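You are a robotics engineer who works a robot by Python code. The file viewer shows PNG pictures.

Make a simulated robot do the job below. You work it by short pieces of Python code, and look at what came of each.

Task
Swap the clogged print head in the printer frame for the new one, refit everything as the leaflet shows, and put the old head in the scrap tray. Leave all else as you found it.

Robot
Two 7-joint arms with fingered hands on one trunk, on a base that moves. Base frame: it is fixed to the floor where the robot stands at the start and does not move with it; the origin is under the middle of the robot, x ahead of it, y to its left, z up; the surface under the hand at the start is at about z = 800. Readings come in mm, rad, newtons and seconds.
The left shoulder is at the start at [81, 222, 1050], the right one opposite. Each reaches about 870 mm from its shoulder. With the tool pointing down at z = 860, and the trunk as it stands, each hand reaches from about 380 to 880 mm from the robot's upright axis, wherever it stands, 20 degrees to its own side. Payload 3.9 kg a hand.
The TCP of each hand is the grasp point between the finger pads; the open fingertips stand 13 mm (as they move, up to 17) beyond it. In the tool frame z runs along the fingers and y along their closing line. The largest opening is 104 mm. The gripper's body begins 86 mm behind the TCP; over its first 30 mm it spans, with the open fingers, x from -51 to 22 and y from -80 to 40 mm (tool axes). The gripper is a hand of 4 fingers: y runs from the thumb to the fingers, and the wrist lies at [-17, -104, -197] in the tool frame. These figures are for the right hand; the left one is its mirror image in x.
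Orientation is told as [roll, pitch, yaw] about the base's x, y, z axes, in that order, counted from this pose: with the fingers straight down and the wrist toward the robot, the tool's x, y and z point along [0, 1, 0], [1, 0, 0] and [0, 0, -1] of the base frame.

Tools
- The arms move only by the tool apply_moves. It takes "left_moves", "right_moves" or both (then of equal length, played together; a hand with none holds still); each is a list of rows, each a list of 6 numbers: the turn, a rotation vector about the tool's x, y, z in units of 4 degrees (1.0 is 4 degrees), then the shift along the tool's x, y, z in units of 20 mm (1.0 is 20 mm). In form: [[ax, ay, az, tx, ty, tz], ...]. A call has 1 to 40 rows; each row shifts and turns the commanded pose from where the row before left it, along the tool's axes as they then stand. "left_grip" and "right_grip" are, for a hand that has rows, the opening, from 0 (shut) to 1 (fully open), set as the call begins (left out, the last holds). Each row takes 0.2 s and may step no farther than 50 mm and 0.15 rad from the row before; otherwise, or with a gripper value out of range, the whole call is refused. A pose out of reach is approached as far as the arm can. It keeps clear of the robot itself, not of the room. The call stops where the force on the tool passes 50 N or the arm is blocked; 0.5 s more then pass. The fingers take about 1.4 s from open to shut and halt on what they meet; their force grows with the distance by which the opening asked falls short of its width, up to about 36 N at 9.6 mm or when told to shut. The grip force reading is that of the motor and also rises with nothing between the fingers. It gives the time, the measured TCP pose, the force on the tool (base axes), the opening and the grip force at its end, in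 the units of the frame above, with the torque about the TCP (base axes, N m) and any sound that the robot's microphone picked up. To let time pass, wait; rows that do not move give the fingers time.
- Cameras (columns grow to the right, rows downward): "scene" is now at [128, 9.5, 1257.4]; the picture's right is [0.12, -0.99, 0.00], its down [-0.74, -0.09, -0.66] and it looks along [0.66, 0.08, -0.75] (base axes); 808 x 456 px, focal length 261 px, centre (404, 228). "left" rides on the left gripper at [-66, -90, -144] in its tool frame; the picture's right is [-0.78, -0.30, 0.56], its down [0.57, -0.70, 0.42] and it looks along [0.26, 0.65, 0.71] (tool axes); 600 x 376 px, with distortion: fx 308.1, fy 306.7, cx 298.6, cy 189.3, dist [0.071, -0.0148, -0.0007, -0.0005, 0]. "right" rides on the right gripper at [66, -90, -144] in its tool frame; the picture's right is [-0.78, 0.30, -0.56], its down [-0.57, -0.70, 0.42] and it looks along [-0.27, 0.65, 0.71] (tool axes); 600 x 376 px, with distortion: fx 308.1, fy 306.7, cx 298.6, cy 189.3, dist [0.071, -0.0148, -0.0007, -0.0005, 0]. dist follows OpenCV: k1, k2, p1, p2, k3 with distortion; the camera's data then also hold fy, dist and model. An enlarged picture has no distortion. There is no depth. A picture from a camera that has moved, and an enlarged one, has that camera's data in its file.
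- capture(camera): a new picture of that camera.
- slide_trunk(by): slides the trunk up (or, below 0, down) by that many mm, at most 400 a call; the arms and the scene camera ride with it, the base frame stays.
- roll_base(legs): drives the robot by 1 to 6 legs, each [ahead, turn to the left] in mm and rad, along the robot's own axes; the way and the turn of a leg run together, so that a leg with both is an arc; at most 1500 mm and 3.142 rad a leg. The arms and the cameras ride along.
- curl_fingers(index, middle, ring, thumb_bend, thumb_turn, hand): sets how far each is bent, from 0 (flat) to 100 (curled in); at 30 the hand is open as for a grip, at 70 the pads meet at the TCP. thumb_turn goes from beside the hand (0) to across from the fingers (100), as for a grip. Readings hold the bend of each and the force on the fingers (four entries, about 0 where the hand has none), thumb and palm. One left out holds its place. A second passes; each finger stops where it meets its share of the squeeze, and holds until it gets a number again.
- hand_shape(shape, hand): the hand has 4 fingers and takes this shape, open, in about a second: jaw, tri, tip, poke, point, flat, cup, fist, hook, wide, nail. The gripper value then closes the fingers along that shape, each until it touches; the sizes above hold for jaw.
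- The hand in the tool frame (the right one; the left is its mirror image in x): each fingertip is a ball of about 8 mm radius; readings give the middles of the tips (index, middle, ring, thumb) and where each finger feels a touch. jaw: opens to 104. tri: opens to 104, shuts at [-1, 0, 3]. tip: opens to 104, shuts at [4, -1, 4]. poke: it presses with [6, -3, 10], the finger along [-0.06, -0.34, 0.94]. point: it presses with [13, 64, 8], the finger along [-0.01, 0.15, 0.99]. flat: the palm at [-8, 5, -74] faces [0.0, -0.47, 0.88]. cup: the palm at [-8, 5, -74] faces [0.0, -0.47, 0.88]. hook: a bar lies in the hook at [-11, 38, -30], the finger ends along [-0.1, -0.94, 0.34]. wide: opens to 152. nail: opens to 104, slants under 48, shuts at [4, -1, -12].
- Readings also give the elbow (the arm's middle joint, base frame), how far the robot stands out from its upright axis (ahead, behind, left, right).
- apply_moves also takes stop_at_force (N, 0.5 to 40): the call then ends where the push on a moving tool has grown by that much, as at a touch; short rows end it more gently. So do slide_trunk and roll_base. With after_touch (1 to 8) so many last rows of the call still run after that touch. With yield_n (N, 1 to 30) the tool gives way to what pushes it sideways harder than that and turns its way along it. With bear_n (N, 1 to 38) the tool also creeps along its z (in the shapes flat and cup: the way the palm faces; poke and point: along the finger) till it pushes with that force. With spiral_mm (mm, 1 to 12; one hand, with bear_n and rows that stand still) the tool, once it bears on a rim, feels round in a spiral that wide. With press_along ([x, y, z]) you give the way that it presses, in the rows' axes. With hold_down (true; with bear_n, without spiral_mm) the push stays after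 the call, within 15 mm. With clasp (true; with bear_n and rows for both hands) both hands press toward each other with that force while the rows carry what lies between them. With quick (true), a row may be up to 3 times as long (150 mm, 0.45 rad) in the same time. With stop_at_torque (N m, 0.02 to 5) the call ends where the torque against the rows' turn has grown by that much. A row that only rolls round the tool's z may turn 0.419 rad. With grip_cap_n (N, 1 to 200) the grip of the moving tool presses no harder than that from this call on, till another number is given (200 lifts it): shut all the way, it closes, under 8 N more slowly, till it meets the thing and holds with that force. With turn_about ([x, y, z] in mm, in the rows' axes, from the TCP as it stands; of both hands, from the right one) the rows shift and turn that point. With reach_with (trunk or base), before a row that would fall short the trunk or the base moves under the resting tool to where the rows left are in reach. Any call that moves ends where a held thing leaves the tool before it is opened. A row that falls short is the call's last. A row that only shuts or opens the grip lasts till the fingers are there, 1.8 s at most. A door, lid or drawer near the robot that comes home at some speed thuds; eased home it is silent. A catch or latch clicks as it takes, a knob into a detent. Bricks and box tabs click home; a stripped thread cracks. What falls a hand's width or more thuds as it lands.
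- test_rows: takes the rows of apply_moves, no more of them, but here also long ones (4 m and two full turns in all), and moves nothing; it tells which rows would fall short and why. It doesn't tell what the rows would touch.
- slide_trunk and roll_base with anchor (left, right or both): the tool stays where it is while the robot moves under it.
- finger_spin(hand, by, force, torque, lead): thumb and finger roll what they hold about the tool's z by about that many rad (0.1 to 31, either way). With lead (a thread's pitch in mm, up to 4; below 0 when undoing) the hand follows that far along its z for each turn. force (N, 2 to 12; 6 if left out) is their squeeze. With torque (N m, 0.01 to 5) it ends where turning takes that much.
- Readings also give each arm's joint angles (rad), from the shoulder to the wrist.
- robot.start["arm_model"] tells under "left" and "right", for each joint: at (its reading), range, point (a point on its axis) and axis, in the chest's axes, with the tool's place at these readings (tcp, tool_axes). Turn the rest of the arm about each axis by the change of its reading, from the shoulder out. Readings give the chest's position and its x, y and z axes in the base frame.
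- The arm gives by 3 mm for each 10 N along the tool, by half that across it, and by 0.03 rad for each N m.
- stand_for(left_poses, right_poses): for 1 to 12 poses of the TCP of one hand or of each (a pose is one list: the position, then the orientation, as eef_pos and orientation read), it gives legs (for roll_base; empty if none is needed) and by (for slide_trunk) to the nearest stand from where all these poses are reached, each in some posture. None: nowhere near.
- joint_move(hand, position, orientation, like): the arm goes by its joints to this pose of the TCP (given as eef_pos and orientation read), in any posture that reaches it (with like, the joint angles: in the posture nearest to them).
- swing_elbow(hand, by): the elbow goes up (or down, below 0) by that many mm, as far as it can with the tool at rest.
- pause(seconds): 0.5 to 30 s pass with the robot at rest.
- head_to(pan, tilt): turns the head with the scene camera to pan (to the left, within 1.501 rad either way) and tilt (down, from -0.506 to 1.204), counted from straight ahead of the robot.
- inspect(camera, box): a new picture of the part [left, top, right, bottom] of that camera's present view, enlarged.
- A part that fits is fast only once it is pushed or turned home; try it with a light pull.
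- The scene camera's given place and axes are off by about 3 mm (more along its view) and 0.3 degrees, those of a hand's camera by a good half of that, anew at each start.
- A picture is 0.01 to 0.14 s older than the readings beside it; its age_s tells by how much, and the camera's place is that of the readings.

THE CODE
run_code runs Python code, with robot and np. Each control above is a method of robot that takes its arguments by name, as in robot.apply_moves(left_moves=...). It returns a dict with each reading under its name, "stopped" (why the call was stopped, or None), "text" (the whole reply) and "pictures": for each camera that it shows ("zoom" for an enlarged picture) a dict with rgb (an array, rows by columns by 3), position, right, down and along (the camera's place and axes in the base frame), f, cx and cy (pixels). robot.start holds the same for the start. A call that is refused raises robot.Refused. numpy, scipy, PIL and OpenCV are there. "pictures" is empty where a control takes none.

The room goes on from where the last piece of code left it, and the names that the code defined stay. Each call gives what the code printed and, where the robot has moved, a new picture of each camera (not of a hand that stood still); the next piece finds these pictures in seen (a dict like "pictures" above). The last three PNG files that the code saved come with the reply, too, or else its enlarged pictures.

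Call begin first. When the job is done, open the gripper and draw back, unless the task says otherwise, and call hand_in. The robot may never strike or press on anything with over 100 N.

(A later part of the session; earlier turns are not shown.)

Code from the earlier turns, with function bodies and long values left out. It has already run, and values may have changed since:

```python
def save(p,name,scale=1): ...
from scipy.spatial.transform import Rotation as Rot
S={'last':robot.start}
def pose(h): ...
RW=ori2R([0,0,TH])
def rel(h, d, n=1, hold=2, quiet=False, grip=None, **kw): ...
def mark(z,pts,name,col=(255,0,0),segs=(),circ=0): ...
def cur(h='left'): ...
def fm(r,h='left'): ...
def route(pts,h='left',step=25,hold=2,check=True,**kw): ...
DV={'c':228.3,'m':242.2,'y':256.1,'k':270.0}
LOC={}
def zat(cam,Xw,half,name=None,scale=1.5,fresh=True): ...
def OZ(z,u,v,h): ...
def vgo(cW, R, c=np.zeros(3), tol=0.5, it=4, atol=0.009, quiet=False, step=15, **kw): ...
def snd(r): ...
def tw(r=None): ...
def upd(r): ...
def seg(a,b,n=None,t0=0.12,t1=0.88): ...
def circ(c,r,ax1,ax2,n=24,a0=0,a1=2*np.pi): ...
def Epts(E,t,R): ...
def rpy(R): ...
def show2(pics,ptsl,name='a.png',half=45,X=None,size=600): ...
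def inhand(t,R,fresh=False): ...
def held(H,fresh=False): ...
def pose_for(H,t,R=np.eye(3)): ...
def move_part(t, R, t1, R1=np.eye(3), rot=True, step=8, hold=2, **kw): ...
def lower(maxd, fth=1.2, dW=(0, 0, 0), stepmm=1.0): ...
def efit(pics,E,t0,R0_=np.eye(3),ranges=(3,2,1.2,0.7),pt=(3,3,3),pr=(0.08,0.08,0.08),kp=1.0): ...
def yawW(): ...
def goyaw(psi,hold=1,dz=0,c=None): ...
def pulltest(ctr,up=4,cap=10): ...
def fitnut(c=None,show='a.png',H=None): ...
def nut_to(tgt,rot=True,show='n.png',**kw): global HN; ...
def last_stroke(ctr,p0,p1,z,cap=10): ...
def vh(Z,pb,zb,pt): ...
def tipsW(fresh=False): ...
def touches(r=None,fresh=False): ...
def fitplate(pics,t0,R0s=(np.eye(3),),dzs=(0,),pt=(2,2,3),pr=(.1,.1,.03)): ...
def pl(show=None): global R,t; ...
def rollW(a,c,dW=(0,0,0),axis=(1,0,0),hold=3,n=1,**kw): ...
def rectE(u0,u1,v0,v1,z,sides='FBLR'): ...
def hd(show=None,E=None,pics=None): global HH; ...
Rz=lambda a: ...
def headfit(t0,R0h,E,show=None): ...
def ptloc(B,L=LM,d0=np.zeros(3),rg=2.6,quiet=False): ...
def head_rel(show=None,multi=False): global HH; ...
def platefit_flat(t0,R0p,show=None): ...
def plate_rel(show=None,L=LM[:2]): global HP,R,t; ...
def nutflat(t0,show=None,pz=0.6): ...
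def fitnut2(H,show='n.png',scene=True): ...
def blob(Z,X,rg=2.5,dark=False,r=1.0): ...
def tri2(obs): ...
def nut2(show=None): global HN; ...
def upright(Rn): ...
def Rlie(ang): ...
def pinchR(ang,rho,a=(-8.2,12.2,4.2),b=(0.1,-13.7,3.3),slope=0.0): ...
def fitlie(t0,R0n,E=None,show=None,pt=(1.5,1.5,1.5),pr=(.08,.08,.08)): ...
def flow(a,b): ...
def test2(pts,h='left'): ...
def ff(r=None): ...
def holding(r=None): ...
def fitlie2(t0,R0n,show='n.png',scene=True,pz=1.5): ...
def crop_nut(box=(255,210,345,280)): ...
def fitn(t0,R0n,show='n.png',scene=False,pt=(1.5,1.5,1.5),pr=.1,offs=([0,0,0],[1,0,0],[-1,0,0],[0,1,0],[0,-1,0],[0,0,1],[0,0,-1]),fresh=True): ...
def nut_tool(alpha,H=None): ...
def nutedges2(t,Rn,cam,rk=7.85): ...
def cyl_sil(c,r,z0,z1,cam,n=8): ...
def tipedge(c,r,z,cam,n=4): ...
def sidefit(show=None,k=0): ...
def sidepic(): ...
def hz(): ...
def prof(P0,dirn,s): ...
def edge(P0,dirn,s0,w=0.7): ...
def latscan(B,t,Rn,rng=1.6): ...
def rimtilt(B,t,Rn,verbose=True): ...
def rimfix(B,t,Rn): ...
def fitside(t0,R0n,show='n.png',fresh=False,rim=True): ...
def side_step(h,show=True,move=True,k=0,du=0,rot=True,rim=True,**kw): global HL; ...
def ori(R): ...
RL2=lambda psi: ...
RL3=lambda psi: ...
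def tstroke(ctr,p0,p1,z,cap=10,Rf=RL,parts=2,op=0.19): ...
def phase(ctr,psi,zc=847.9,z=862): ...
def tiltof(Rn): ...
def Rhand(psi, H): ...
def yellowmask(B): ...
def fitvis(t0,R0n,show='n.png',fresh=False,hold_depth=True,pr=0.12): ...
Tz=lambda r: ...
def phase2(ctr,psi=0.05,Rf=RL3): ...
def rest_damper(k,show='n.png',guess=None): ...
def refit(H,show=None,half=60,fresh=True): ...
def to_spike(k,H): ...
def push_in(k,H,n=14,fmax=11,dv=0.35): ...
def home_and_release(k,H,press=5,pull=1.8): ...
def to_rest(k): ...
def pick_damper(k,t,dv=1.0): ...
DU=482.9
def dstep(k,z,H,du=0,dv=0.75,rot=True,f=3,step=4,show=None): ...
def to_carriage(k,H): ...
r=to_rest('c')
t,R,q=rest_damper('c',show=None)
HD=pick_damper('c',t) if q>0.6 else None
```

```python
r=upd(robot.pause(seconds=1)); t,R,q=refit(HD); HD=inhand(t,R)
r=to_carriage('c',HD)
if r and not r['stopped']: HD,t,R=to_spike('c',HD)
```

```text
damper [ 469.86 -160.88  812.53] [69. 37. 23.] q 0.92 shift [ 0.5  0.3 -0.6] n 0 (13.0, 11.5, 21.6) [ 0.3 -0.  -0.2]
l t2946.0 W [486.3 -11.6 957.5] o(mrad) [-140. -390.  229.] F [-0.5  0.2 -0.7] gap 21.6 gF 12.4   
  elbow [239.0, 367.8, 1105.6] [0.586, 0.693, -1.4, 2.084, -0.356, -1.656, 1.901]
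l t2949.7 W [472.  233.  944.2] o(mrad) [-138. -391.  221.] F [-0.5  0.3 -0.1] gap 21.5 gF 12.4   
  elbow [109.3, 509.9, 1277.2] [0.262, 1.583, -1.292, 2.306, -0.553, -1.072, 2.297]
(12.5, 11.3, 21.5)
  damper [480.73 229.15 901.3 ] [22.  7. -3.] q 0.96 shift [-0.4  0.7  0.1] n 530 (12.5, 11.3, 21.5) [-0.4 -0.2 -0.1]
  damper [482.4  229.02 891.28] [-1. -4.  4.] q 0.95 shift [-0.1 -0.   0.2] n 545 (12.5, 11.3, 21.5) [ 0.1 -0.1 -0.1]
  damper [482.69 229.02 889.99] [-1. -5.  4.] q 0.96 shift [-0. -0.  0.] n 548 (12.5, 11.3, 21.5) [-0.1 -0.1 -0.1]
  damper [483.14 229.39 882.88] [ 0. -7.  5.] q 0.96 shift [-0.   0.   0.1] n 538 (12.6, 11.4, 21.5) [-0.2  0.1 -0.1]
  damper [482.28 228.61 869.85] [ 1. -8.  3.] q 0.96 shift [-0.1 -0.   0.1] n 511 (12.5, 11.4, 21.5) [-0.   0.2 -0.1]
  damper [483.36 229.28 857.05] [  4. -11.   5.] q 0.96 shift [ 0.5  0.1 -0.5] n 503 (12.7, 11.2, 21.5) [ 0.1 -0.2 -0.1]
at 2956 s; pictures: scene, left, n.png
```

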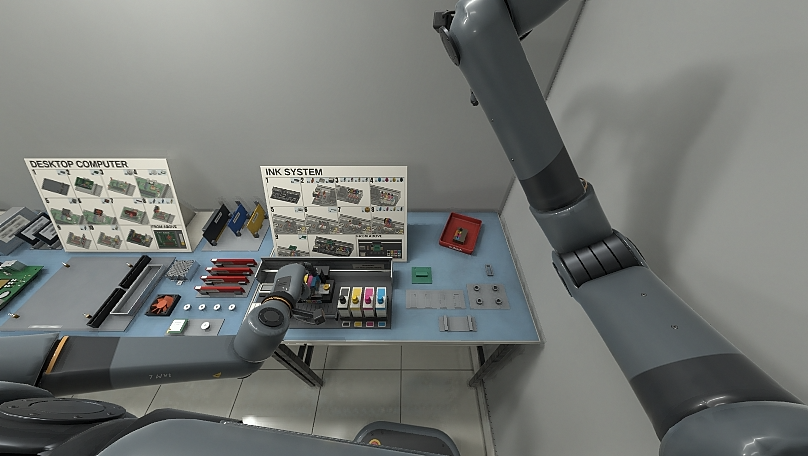

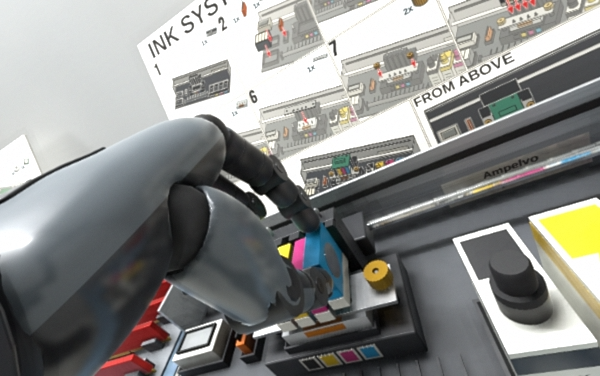

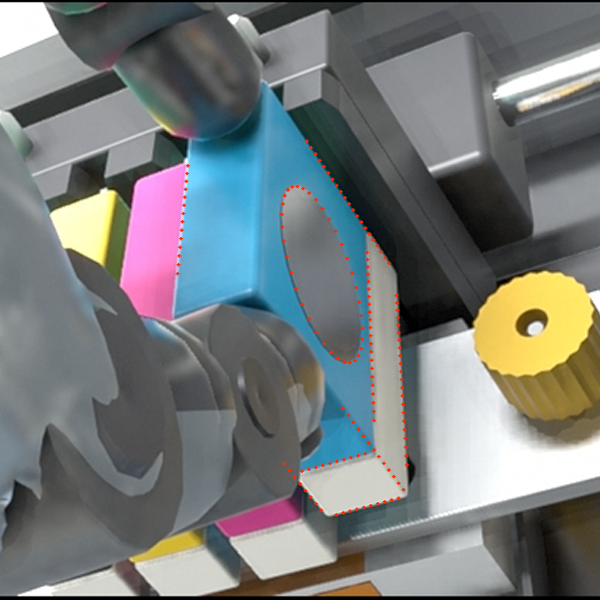

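```python
HD,t,R=push_in('c',HD,dv=0.6)
if snd(S['last']):
    if home_and_release('c',HD): rest_damper('c',guess=np.array([DU,DV['c']+0.7,848.7]))
else: refit(HD,'n.png'); tw()
```

```text
damper [482.76 229.42 856.59] [  2. -11.   3.] q 0.96 shift [ 0.1  0.  -0.1] n 492 (12.8, 11.4, 21.5) [ 0.3  0.1 -0.2]
  damper [483.05 229.19 855.09] [ 7. -6.  2.] q 0.94 shift [-0.1  0.2  0. ] n 513 (12.8, 11.3, 21.5) [-0.2  0.1  0. ]
  damper [483.08 228.91 853.94] [-11. -11.   2.] q 0.95 shift [-0.1 -0.7  0.3] n 519 (12.9, 11.2, 21.5) [ 0.  -0.2  0.1]
  damper [482.95 228.9  854.18] [ -5. -12.   4.] q 0.95 shift [-0.2  0.1  0.2] n 495 (13.0, 11.3, 21.5) [-0.2 -0.1  0.3]
  damper [482.95 228.79 852.41] [ 6. -8.  4.] q 0.94 shift [-0.2  0.4  0.1] n 483 (12.8, 11.2, 21.5) [0.  0.3 0.5]
  damper [482.66 228.71 851.19] [-3. -8.  5.] q 0.87 shift [ 0.1 -0.2 -0.1] n 475 (12.9, 11.3, 21.5) [-0.1  0.3 -0.2]
  damper [482.74 228.71 850.45] [  1. -12.   6.] q 0.94 shift [0.  0.  0.1] n 467 (12.9, 11.3, 21.5) [ 0.1 -0.2 -0.3]
  damper [483.1  228.9  848.84] [  2. -14.   3.] q 0.94 shift [ 0.1  0.1 -0.1] n 474 (12.9, 11.2, 21.5) [-0.1 -0.3 -0.2]
  damper [483.19 228.94 848.85] [  1. -15.   3.] q 0.94 shift [ 0.1 -0.  -0.1] n 486 (13.0, 11.4, 21.5) [ 0.3  0.6 -0.1]
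  damper [482.97 228.55 848.96] [-9.  4.  3.] q 0.95 shift [-0.5 -0.2  0.6] n 493 (14.5, 12.2, 22.4) [0.3 0.6 2.6]
   SOUND ['heard: snap']
   press [-0.5  1.   4.7] []
   press [0.6 0.8 6.4] []
  damper [482.68 228.54 849.22] [-9.  6.  4.] q 0.95 shift [-0.  -0.   0.4] n 475 (14.7, 11.9, 22.5) [0.6 0.8 6.4]
   pull [0.3 0.8 5. ] []
   pull [0.8 0.1 1.3] []
   pull [0.6 0.3 1.5] []
   pull [ 1.5 -0.7 -1.1] []
   pull [ 0.4 -0.9 -1.7] []
   pull [-0.4 -1.  -4.1] []
  damper [482.49 228.42 849.45] [-7.  8.  7.] q 0.94 shift [-0.1 -0.2 -0.4] n 478 (14.5, 13.8, 21.3) [-0.4 -1.  -4.1]
  held against the pull: True rise 0.22
   Fm [ 0.8 -0.3 -2.3] fing [6.3, 3.8] bend [59.0, 61.0]  
   Fm [ 0.4 -0.2 -0.4] fing [0.1, 0.1] bend [58.0, 58.0]  
   Fm [-0.2  0.4  0. ] fing [0.0, 0.0] bend [58.0, 58.0]  
   Fm [0.1 0.2 0.2] fing [0.1, 0.1] bend [58.0, 58.0]  
  damper c [483.  228.8 848.7] [-9. 10.  3.] q 0.93 n 531
at 2978 s; pictures: scene, left, n.png
```

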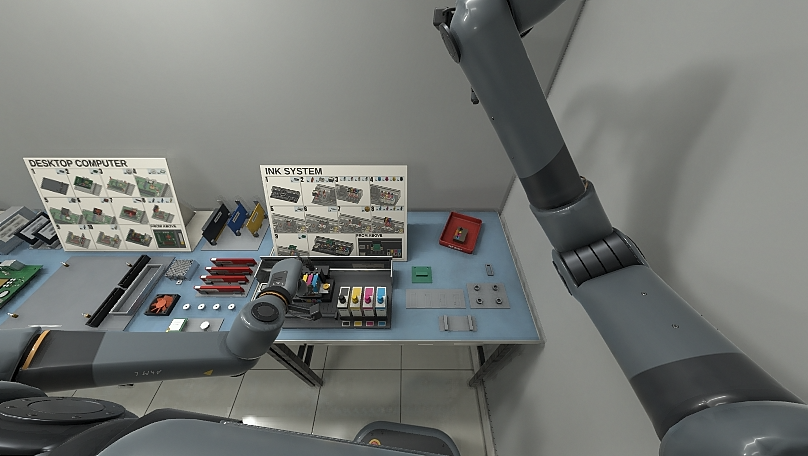

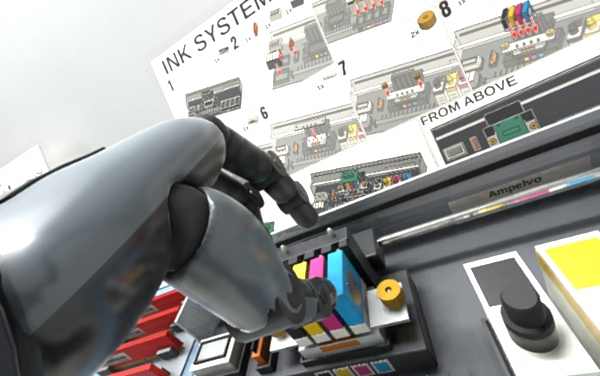

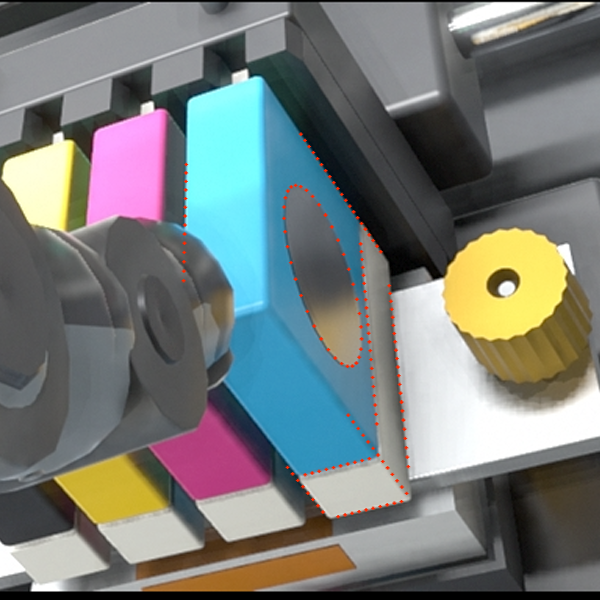

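```python
c=cur(); r=route([(np.array([c[0],c[1]-10,960]),pose('left')[1]),(np.array([490,150,975.]),RW)],step=25)
Z=robot.inspect(camera='scene',box=[300,190,412,262])['pictures']['zoom']; save(Z,'b.png',1.6)
upd(robot.hand_shape(shape='tri',hand='left')); upd(robot.apply_moves(left_moves=[[0]*6]*5,left_grip=0.3))
r=route([(np.array([520,-20,950.]),RW),(np.array([551.5,-65,865.]),RW)],step=25)
CV=np.array([551.5+3.2,-65,804.])
def coverE(L=57.5,Wd=61.0,th=3.0):
    x0,x1=-L/2,L/2; y0,y1=-Wd/2,Wd/2
    return np.vstack([seg([x0,y0,0],[x1,y0,0],20),seg([x0,y1,0],[x1,y1,0],20),seg([x0,y0,0],[x0,y1,0],20),seg([x1,y0,0],[x1,y1,0],20)])
B=zat('left',CV,52); B['scale']=2; mark(B,coverE()[:,:3][::3]+CV,'a.png'); print(LOC['left']['n']); BC=B
```

```text
l t2979.8 W [488.5 149.4 975.2] o(mrad) [ 1. -3.  0.] F [ 0.7 -0.2  0.6] gap 31.5 gF 0.0   
  elbow [178.7, 491.1, 1269.1] [0.639, 1.422, -1.248, 2.402, 0.323, -1.147, 1.614]
l t2986.3 W [552.7 -64.5 865.6] o(mrad) [ 1. -3.  0.] F [ 0.   0.  -0.2] gap 31.4 gF 0.0   
  elbow [307.8, 313.3, 1139.4] [0.871, 0.546, -1.44, 1.66, 0.276, -1.285, 1.679]
0
at 2986 s; pictures: scene, left, b.png, a.png
```

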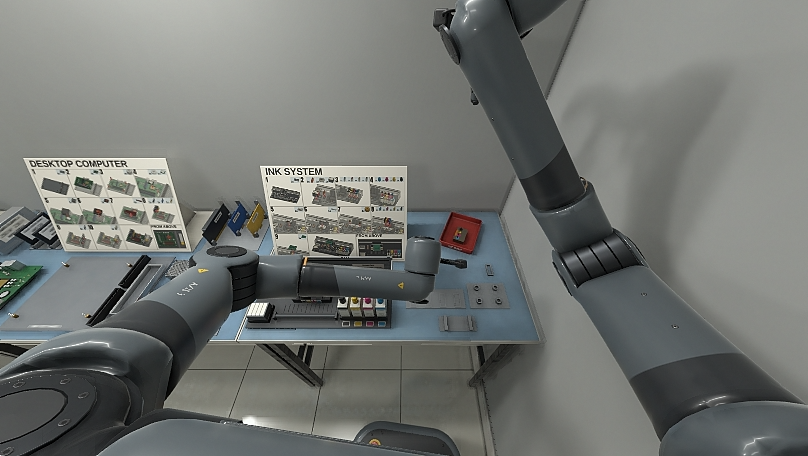

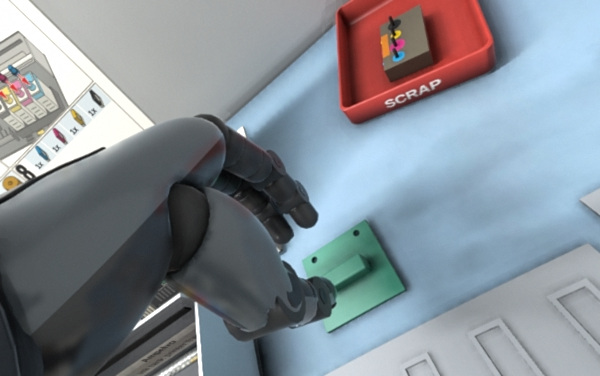

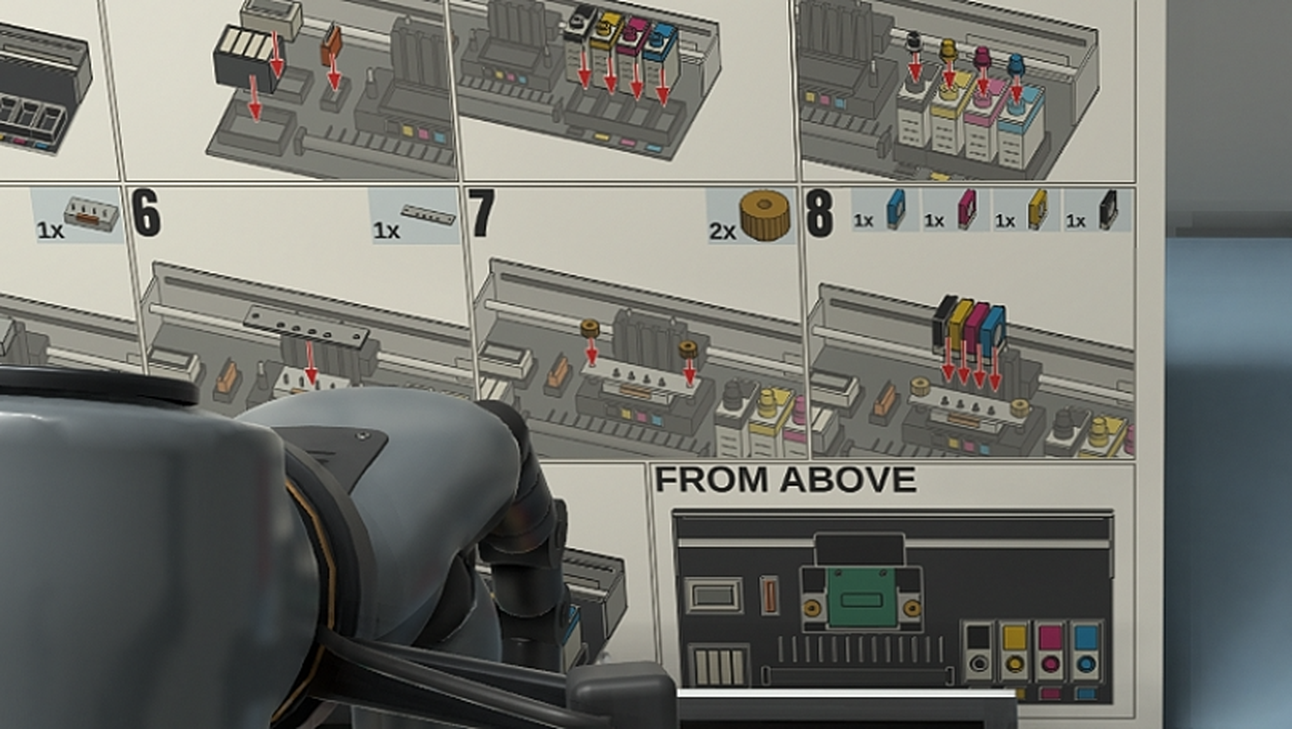

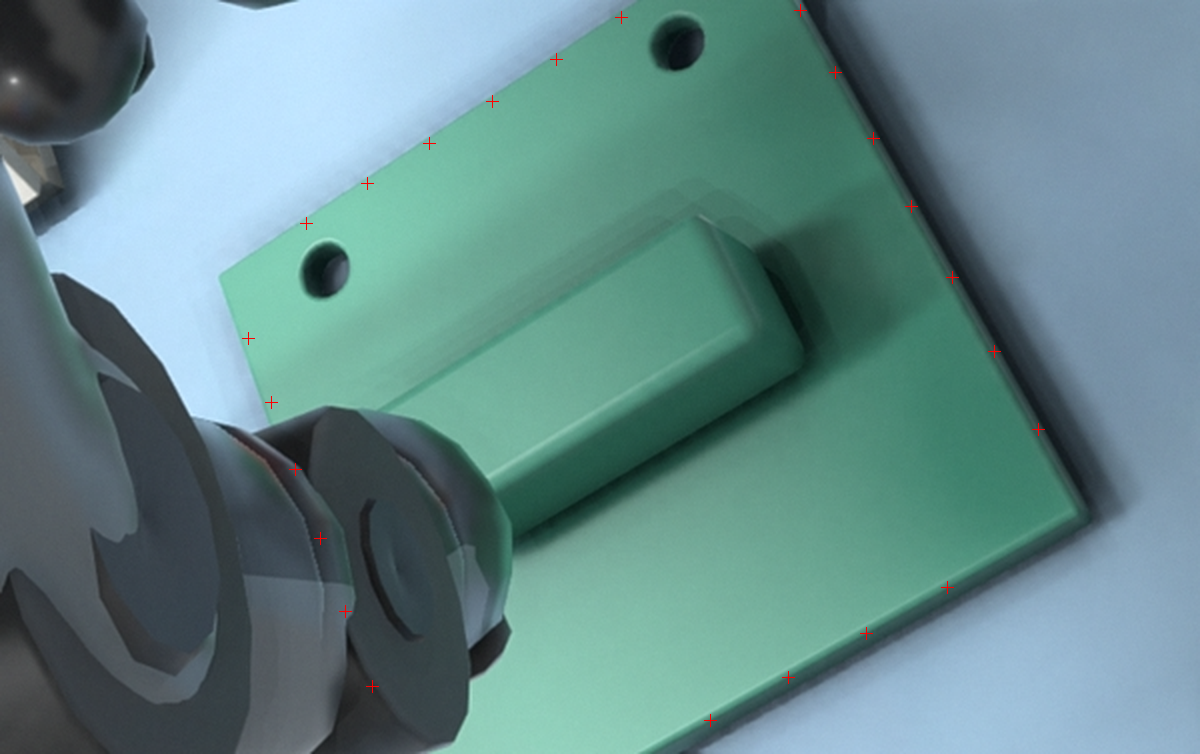

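```python
B=zat('left',CV,64); B['scale']=2; save(B,'a.png',2); BC2=B
for z in (802,803,804,805):
    h1=OZ(BC,325,269,z); h2=OZ(BC,678,43,z); print(z,h1.round(2),h2.round(2),np.linalg.norm(h1-h2).round(2))
z=803.5
for nm,(u_,v_) in dict(RL=(219,277),FRtop=(1079,511),FRbot=(1089,519),edgeR=(793,0),edgeRear=(650,0),edgeF=(640,745),h1l=(300,272),h1r=(351,266),hFRb=(803,365)).items(): print(nm,OZ(BC,u_,v_,z).round(2))
for nm,(u_,v_) in dict(hRR=(697,214),hFR=(752,332),hF=(490,480),hR=(380,409)).items(): print(nm,OZ(BC,u_,v_,z+12).round(2))
```

```text
802 [579.39 -43.53 802.  ] [579.13 -84.   802.  ] 40.47
803 [578.82 -43.96 803.  ] [578.56 -84.23 803.  ] 40.28
804 [578.25 -44.38 804.  ] [578.   -84.46 804.  ] 40.08
805 [577.69 -44.81 805.  ] [577.43 -84.69 805.  ] 39.88
RL [584.07 -33.48 803.5 ]
FRtop [526.24 -95.02 803.5 ]
FRbot [525.38 -95.38 803.5 ]
edgeR [575.66 -95.32 803.5 ]
edgeRear [583.54 -83.9  803.5 ]
edgeF [527.1  -54.87 803.5 ]
h1l [579.72 -41.66 803.5 ]
h1r [577.31 -46.75 803.5 ]
hFRb [546.96 -81.07 803.5 ]
hRR [557.37 -81.89 815.5 ]
hFR [546.4  -81.57 815.5 ]
hF [547.2  -56.23 815.5 ]
hR [557.63 -49.38 815.5 ]
at 2986 s; pictures: a.png
```

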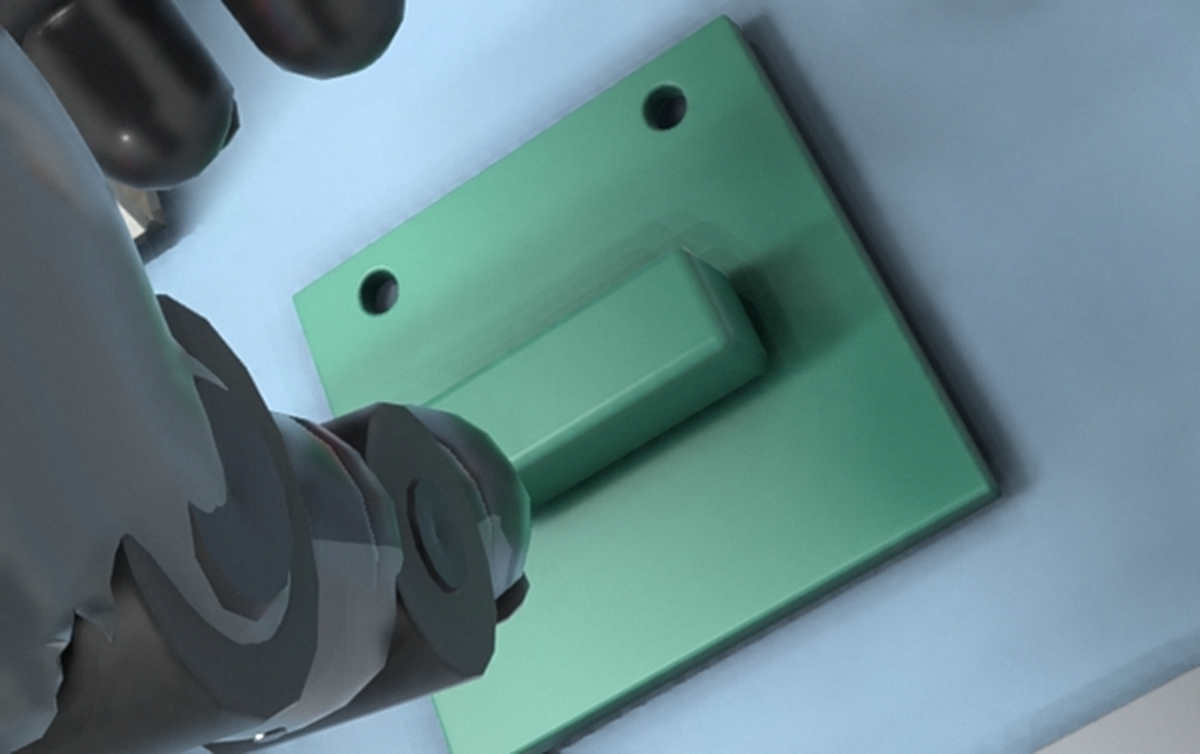

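```python
zc=804.3; h1=OZ(BC,325,269,zc); h2=OZ(BC,678,43,zc); CO=(h1+h2)/2; yawc=np.arctan2(-(h1-h2)[0],(h1-h2)[1]); RC=Rot.from_euler('z',yawc).as_matrix(); print(CO,yawc)
loc=lambda P:(P-CO)@RC
for nm,(u_,v_) in dict(RL=(219,277),FRtop=(1079,511),edgeR=(793,0),edgeRear=(650,0),edgeF=(640,745)).items(): print(nm,loc(OZ(BC,u_,v_,zc)).round(2))
print(loc(OZ(BC,1089,519,zc-3)).round(2))
X_,Y_=[1,0,0],[0,1,0]
ECV=np.vstack([circ([0,-20,0],2.6,X_,Y_,16),circ([0,20,0],2.6,X_,Y_,16),seg([5.5,-31,0],[5.5,31,0],24,0.02,0.98),seg([-52,-31,-3],[5.5,-31,-3],24,0.03,0.97),seg([-52.3,-31,-3],[-52.3,31,-3],20,0.03,0.9),seg([-52.3,-31,0],[-52.3,31,0],12,0.03,0.9),seg([-20,31,0],[5.5,31,0],6,0.5,0.95)])
t,R,q=efit([BC2],ECV,CO,RC,pt=(1,1,1),pr=(.01,.01,.02),ranges=(1.2,0.8,0.5)); print(t,rpy(R),q); show2([BC2],[Epts(ECV,t,R)],X=t+[-23,0,0],half=48,name='n1.png',size=800)
hc=CO+RC@[-26.2,0,0]
upd(robot.apply_moves(left_moves=[[0]*6]*3,left_grip=0.24))
vgo([hc[0]+1.0,hc[1]-0.2,826],RW,it=2,stop_at_force=4)
r=lower(12,fth=1.0,stepmm=1.2); touches(r,True)
```

```text
[577.96 -64.52 804.3 ] -0.006368795901180077
RL [ 5.45 30.7   0.  ]
FRtop [-51.77 -30.98   0.  ]
edgeR [ -2.54 -30.96   0.  ]
edgeRear [  5.24 -19.53   0.  ]
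edgeF [-51.17   9.03   0.  ]
[-51.7  -30.81  -3.  ]
[578.12 -64.55 804.4 ] [-1. -0. -4.] 0.940677966101695
vgo it 2 err [ 0.12 -1.06  0.35] ang [0. 5. 1.] n 0 F [ 0.  -0.5  0.5]
  lowered 8.4 F [-0.2  0.1  2.3] []
   tips [[571.9, -73.5, 813.5], [571.1, -54.6, 812.9], [545.2, -35.0, 870.6], [530.4, -65.8, 814.3]]
   touch [None, None, None, [526.6, -69.2, 804.8]] [0.1, 0.0, 0.0, 0.0, 2.5, 0.0] F [-0.2  0.1  2.3] gap 24.4
at 2997 s; pictures: scene, left, n1.png
```

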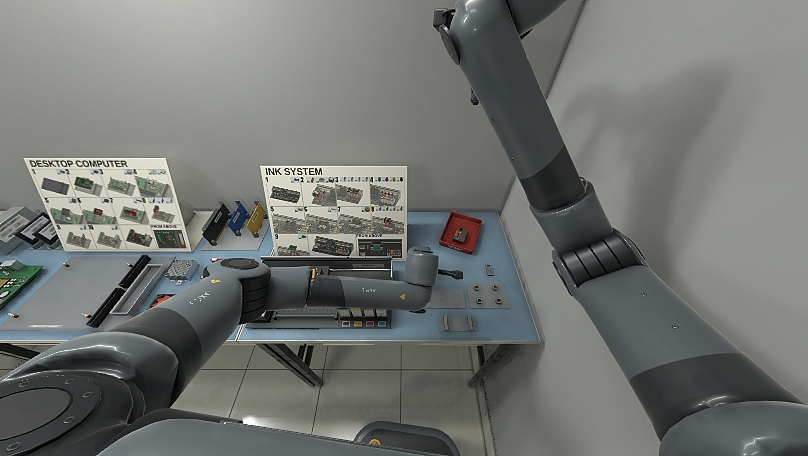

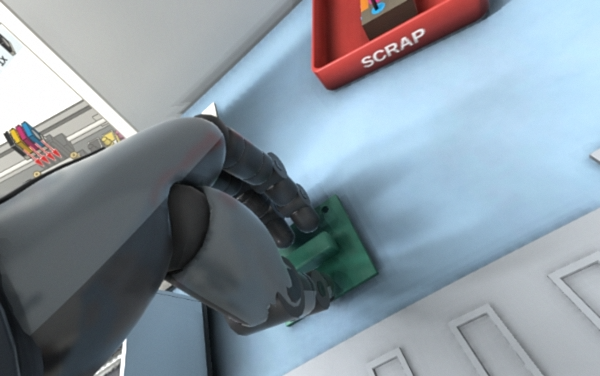

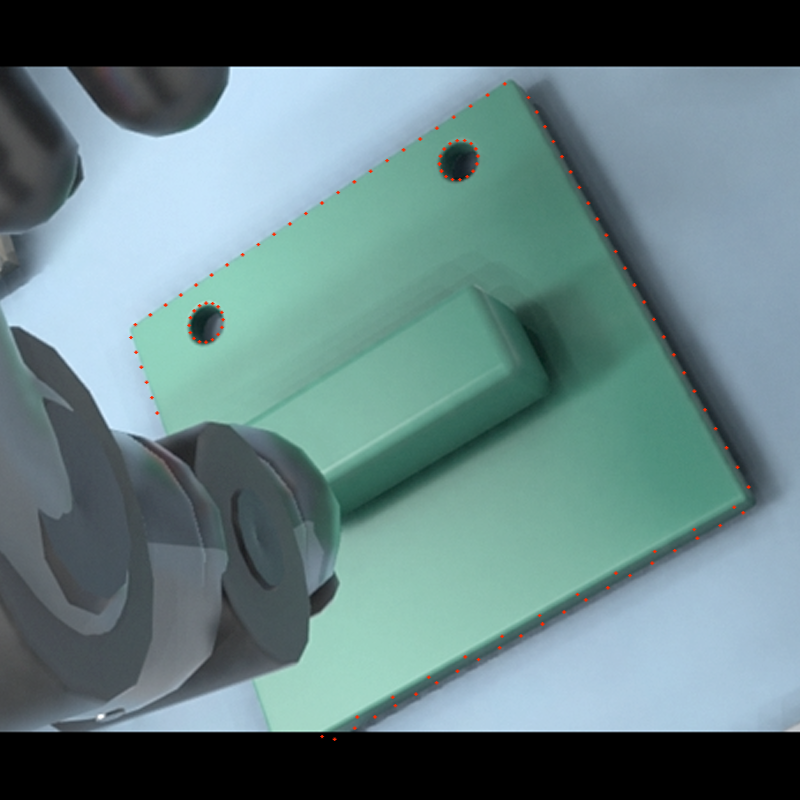

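```python
r=rel('left',[0,0,0.9],hold=1,quiet=True)
r=upd(robot.apply_moves(left_moves=[[0]*6]*6,left_grip=0.0,grip_cap_n=12)); touches(r,True)
ECH=np.vstack([circ([0,-20,0],2.6,X_,Y_,16),seg([5.5,-31,0],[5.5,-14,0],10,0.05,0.95),seg([-51.7,-30.9,-3],[5.5,-30.9,-3],30,0.03,0.97),seg([-51.8,-31,-3],[-51.8,-5,-3],12,0.05,0.95),seg([-51.7,-31,0],[-51.7,-5,0],8,0.05,0.95),
   seg([-32,-17.7,0],[-20.4,-17.7,0],6),seg([-20.6,-17.3,12],[-20.6,-9,12],4)])
def fitcover(t0,R0c,show=None,fresh=True,pt=(1.5,1.5,1.5),pr=(.05,.05,.05),offs=([0,0,0],[1.2,0,0],[-1.2,0,0],[0,1.2,0],[0,-1.2,0])):
    B=zat('left',t0+[-22,-12,0],58,fresh=fresh); t,R,q=max([efit([B],ECH,t0+np.array(d),R0c,pt=pt,pr=pr,ranges=(1.5,0.8,0.5)) for d in offs],key=lambda o:o[2])
    print('  cover',t.round(2),rpy(R),'q %.2f'%q,'shift',(t-t0).round(1),'n',LOC['left']['n'],S['last']['left_finger forces'],fm(S['last']).round(1))
    if show: show2([B],[Epts(ECH,t,R)],X=t+[-22,-12,0],half=45,name=show,size=800)
    return t,R,q
t,R,q=fitcover(CO,RC,'n1.png',fresh=False,pr=(.01,.01,.05)); HC=inhand(t,R)
r=rel('left',[0,0,10],n=4,hold=4,quiet=True,stop_at_force=6); touches(r,True)
t,R,q=fitcover(*held(HC),'n2.png',fresh=False); HC=inhand(t,R); print(HC)
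```

```text
tips [[563.1, -73.7, 812.6], [563.6, -54.1, 813.0], [544.5, -35.0, 879.1], [539.3, -65.5, 813.6]]
   touch [[558.4, -73.7, 811.8], [557.3, -55.1, 812.4], None, [546.4, -65.3, 814.6]] [7.1, 5.9, 0.0, 0.0, 12.6, 0.0] F [-0.1 -0.3  1.2] gap 6.1
  cover [576.3  -64.96 804.35] [-0. -1.  0.] q 0.98 shift [-1.7 -0.4  0. ] n 0 [7.1, 5.9, 0.0, 0.0, 12.6, 0.0] [-0.1 -0.3  1.2]
   tips [[562.3, -73.4, 823.1], [563.5, -54.3, 823.3], [548.7, -35.7, 891.0], [539.1, -65.8, 823.9]]
   touch [[557.2, -73.6, 823.4], [557.4, -54.6, 823.1], None, [544.7, -66.1, 823.0]] [6.6, 5.6, 0.0, 0.0, 12.9, 0.0] F [ 0.2  0.1 -0.3] gap 6.0
  cover [576.11 -65.13 814.35] [-1. -2.  3.] q 0.92 shift [-0.   0.  -0.2] n 0 [6.6, 5.6, 0.0, 0.0, 12.9, 0.0] [ 0.2  0.1 -0.3]
(array([ 0.62, 23.74, 12.99]), array([[ 0.,  1., -0.],
       [ 1., -0.,  0.],
       [ 0., -0., -1.]]))
at 3001 s; pictures: scene, left, n1.png, n2.png
```

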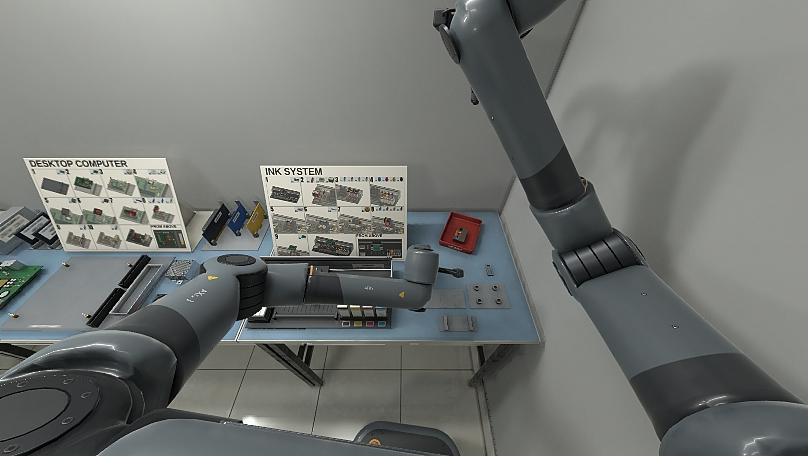

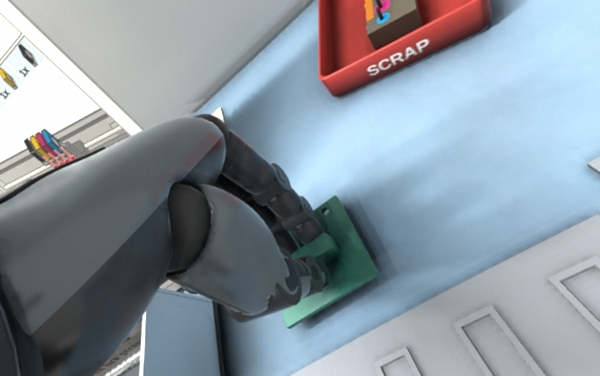

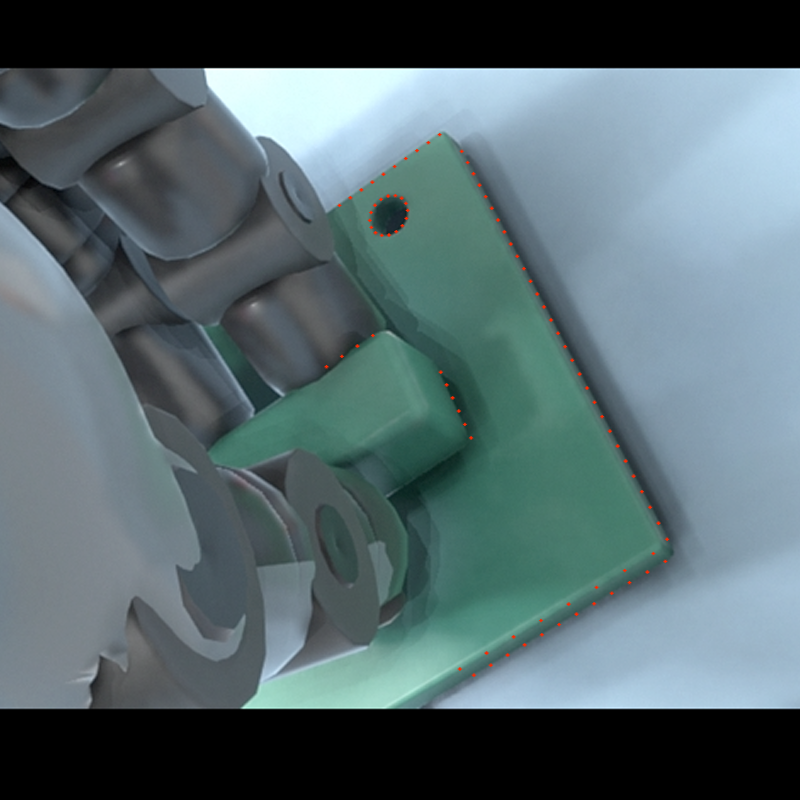

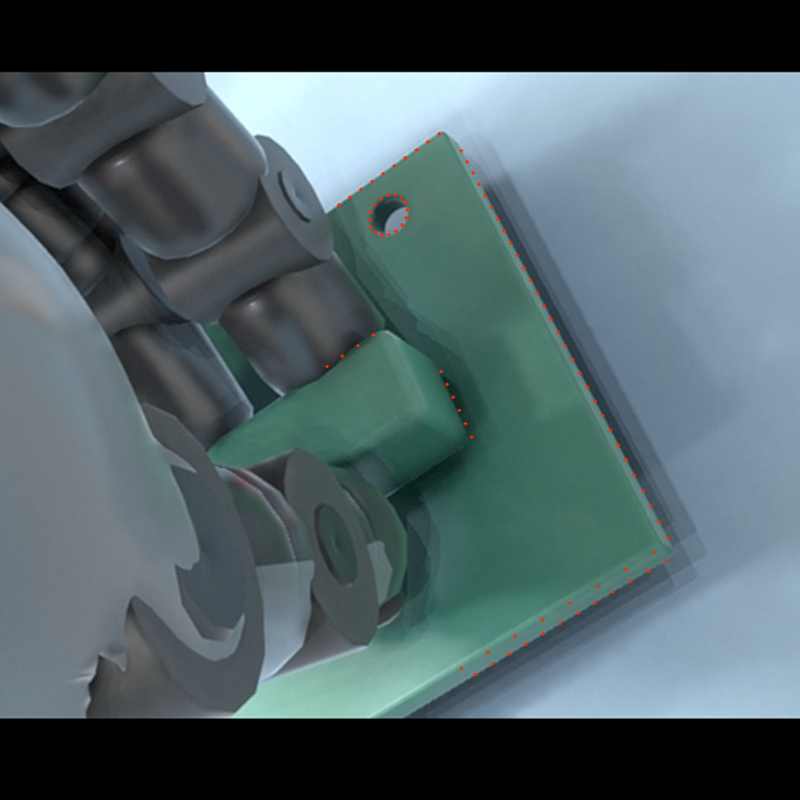

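```python
r=route([pose_for(HC,[572,-65,870]),pose_for(HC,[545,-40,930]),pose_for(HC,[525,200,930]),pose_for(HC,[517,268,925]),pose_for(HC,[517,268,906])],step=20)
t,R,q=fitcover(*held(HC,True),None,fresh=False); HC=inhand(t,R)
B=zat('left',[517,232,893],22,fresh=False); B['scale']=2; mark(B,[[517,229.7,895.5],[517,229.7,888]],'a.png'); PB=B
```

```text
l t3006.9 W [493.8 266.5 918.9] o(mrad) [ 0.  0. -7.] F [ 0.5  0.1 -0.1] gap 6.0 gF 12.1   
  elbow [123.2, 505.8, 1306.4] [0.414, 1.658, -1.218, 2.239, 0.182, -0.71, 1.649]
  cover [517.59 267.27 906.3 ] [-7.  3.  0.] q 0.99 shift [-0.  -0.1  0.1] n 401 [6.6, 5.5, 0.1, 0.0, 12.7, 0.0] [ 0.4  0.2 -0.1]
at 3007 s; pictures: scene, left, a.png
```

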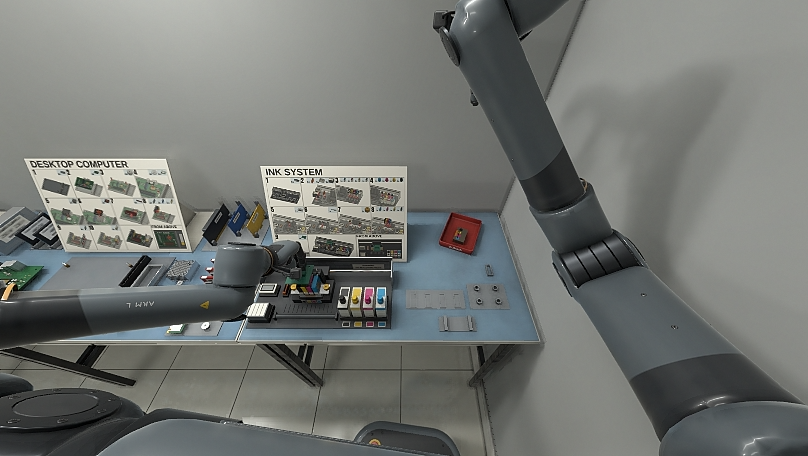

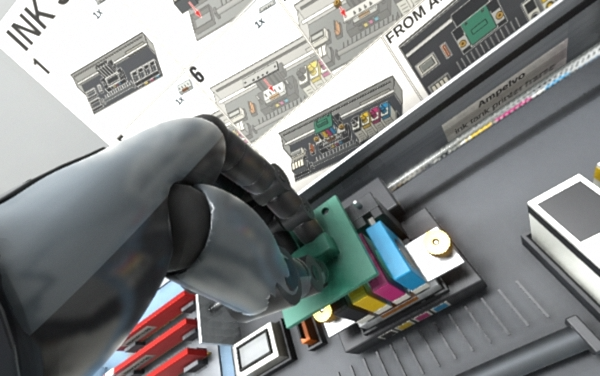

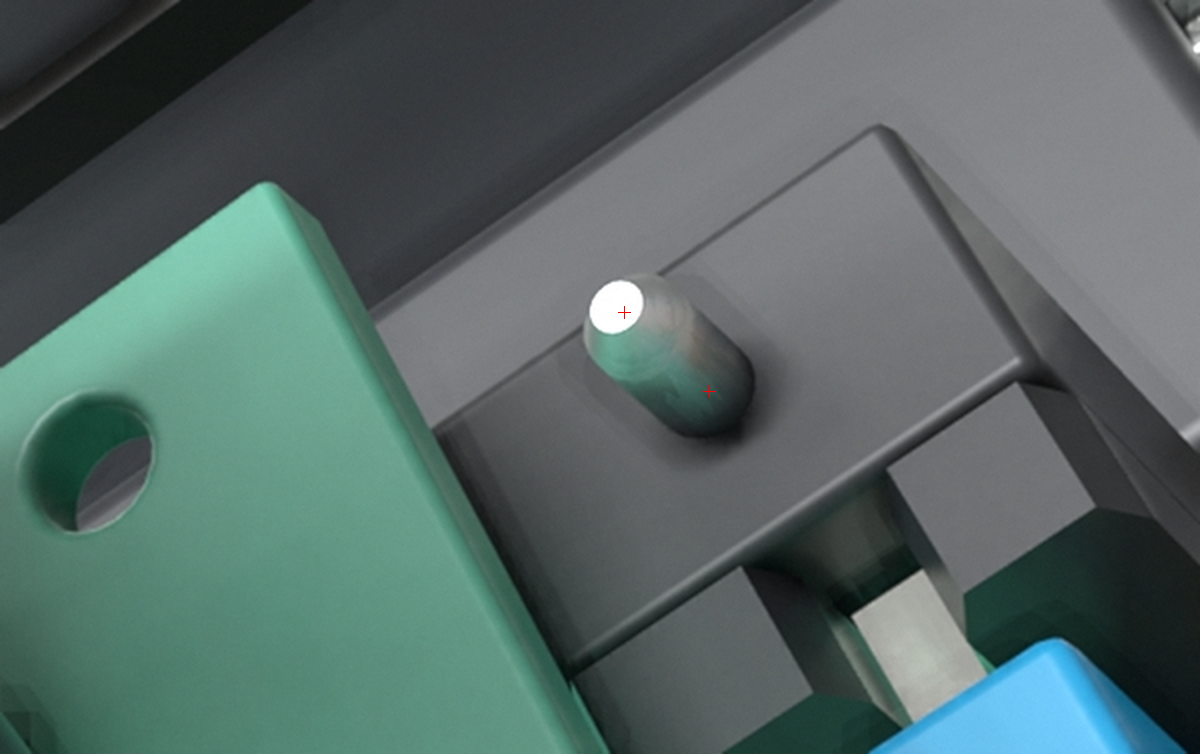

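```python
CT_=np.array([517.0,249.65])
def cstep(z,H,f=3,rot=True):
    t,R,q=fitcover(*held(H,True),None,fresh=False,pt=(0.6,0.6,0.6),pr=(.02,.02,.02),offs=([0,0,0],))
    if q>0.7: H=inhand(t,R)
    else: t,R=held(H)
    r=move_part(t,R,[*CT_,z],rot=rot and np.abs(rpy(R)).max()>8,step=5,hold=3,stop_at_force=f)
    if r['stopped'] or snd(r): print('   ->',r['stopped'],snd(r),fm(r).round(1))
    return H,r
for z in (903,900.8): HC,r=cstep(z,HC)
t,R,q=fitcover(*held(HC,True),None,fresh=False,pt=(0.6,0.6,0.6),pr=(.02,.02,.02),offs=([0,0,0],))
B=zat('left',[517,230,897],18,fresh=False); B['scale']=1.5; mark(B,[[517,229.7,896.1],t+R@[0,-20,0],t+R@[0,-20,-3]],'a.png')
```

```text
cover [517.58 267.25 906.32] [-7.  4.  1.] q 0.97 shift [-0. -0.  0.] n 405 [6.6, 5.5, 0.1, 0.0, 12.7, 0.0] [ 0.4  0.2 -0.1]
  cover [517.14 249.28 903.68] [-8.  6.  0.] q 0.98 shift [-0.  0. -0.] n 424 [6.6, 5.4, 0.1, 0.0, 12.7, 0.0] [-0.3  0.  -0.3]
  cover [516.72 249.87 900.63] [-9.  6. -0.] q 0.99 shift [-0.  0. -0.] n 424 [6.5, 5.5, 0.0, 0.0, 12.9, 0.0] [ 0.1 -0.1  0.5]
at 3010 s; pictures: scene, left, a.png
```

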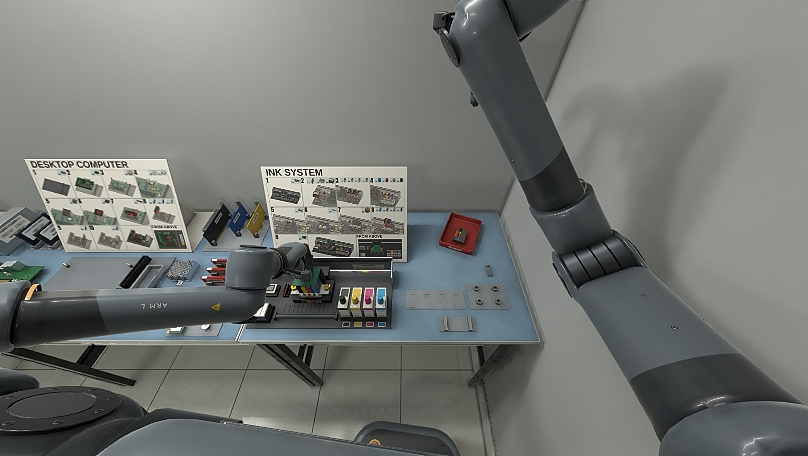

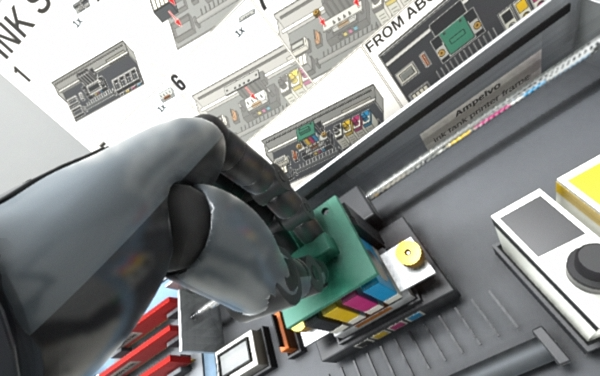

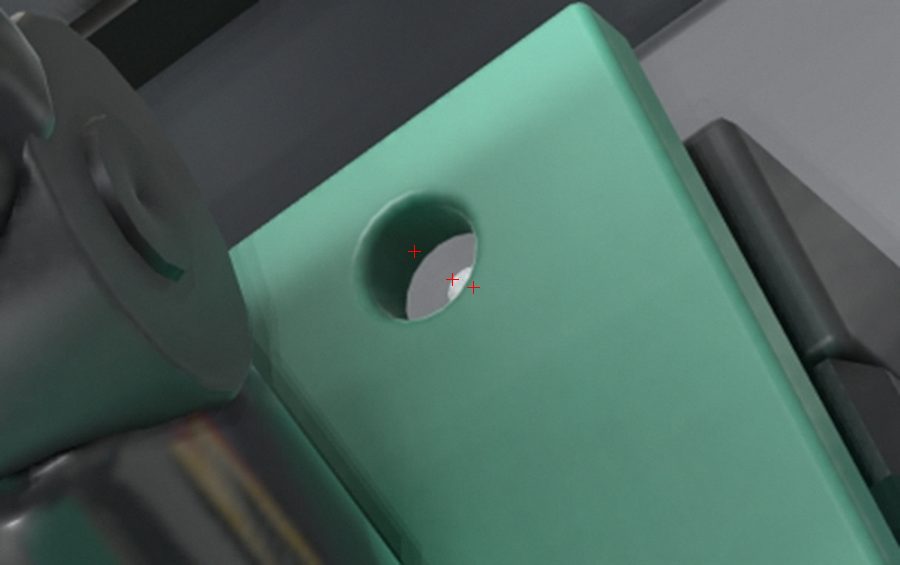

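```python
def cpush(H,n=14,fmax=12):
    t,R=held(H,True)
    for i in range(n):
        f=fm(S['last']); e=CT_-t[:2]
        d=np.clip(e*0.6,-0.6,0.6) if t[2]>898.3 else np.clip(f[:2]*0.12,-0.3,0.3)
        r=rel('left',[*d,-1.1],hold=3,quiet=True); t,R,q=fitcover(*held(H,True),None,fresh=False,pt=(0.6,0.6,0.6),pr=(.03,.03,.03),offs=([0,0,0],))
        if q>0.7: H=inhand(t,R)
        if snd(r): print('   SOUND',snd(r))
        if snd(r) or fm(r)[2]>(fmax if t[2]<894 else 3) or np.linalg.norm(fm(r)[:2])>6 or np.abs(rpy(R)).max()>70: break
    return H,t,R
HC,t,R=cpush(HC)
B=zat('left',[505,232,892],40,fresh=False); save(B,'a.png',1.6)
```

```text
cover [516.63 249.86 898.78] [-9. -2.  3.] q 0.98 shift [-0.2  0.  -0. ] n 387 [6.3, 5.6, 0.0, 0.0, 13.3, 0.0] [-0.8 -0.1 -0.1]
  cover [516.46 249.79 897.79] [-12.  -6.   6.] q 0.95 shift [-0.1  0.1  0. ] n 395 [6.2, 5.3, 0.0, 0.1, 13.2, 0.0] [-0.4 -0.4  0.5]
  cover [516.34 249.61 896.58] [-13.  -6.   8.] q 0.93 shift [-0.  0.  0.] n 383 [6.4, 5.4, 0.0, 0.0, 13.1, 0.0] [-0.3 -0.3  0.3]
  cover [516.37 249.67 896.57] [-14.  -5.   8.] q 0.97 shift [-0. -0. -0.] n 382 [6.3, 5.5, 0.0, 0.0, 13.2, 0.0] [-0.6 -0.2 -0.3]
  cover [516.43 249.78 894.93] [-16.  -2.   7.] q 0.94 shift [-0. -0.  0.] n 365 [6.3, 5.4, 0.1, 0.1, 13.1, 0.0] [-0.4 -0.4  0.1]
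  cover [516.48 249.83 894.07] [-18.  -4.   5.] q 0.94 shift [ 0. -0.  0.] n 371 [6.5, 5.6, 0.0, 0.1, 13.0, 0.0] [-0.5 -0.1  0.4]
  cover [516.02 249.41 893.98] [-20.  -3.   5.] q 0.91 shift [0.1 0.  0.1] n 363 [7.5, 6.4, 0.0, 0.0, 14.4, 0.1] [ 0.6 -0.1  2.8]
   SOUND ['heard: snap']
at 3016 s; pictures: scene, left, a.png
```

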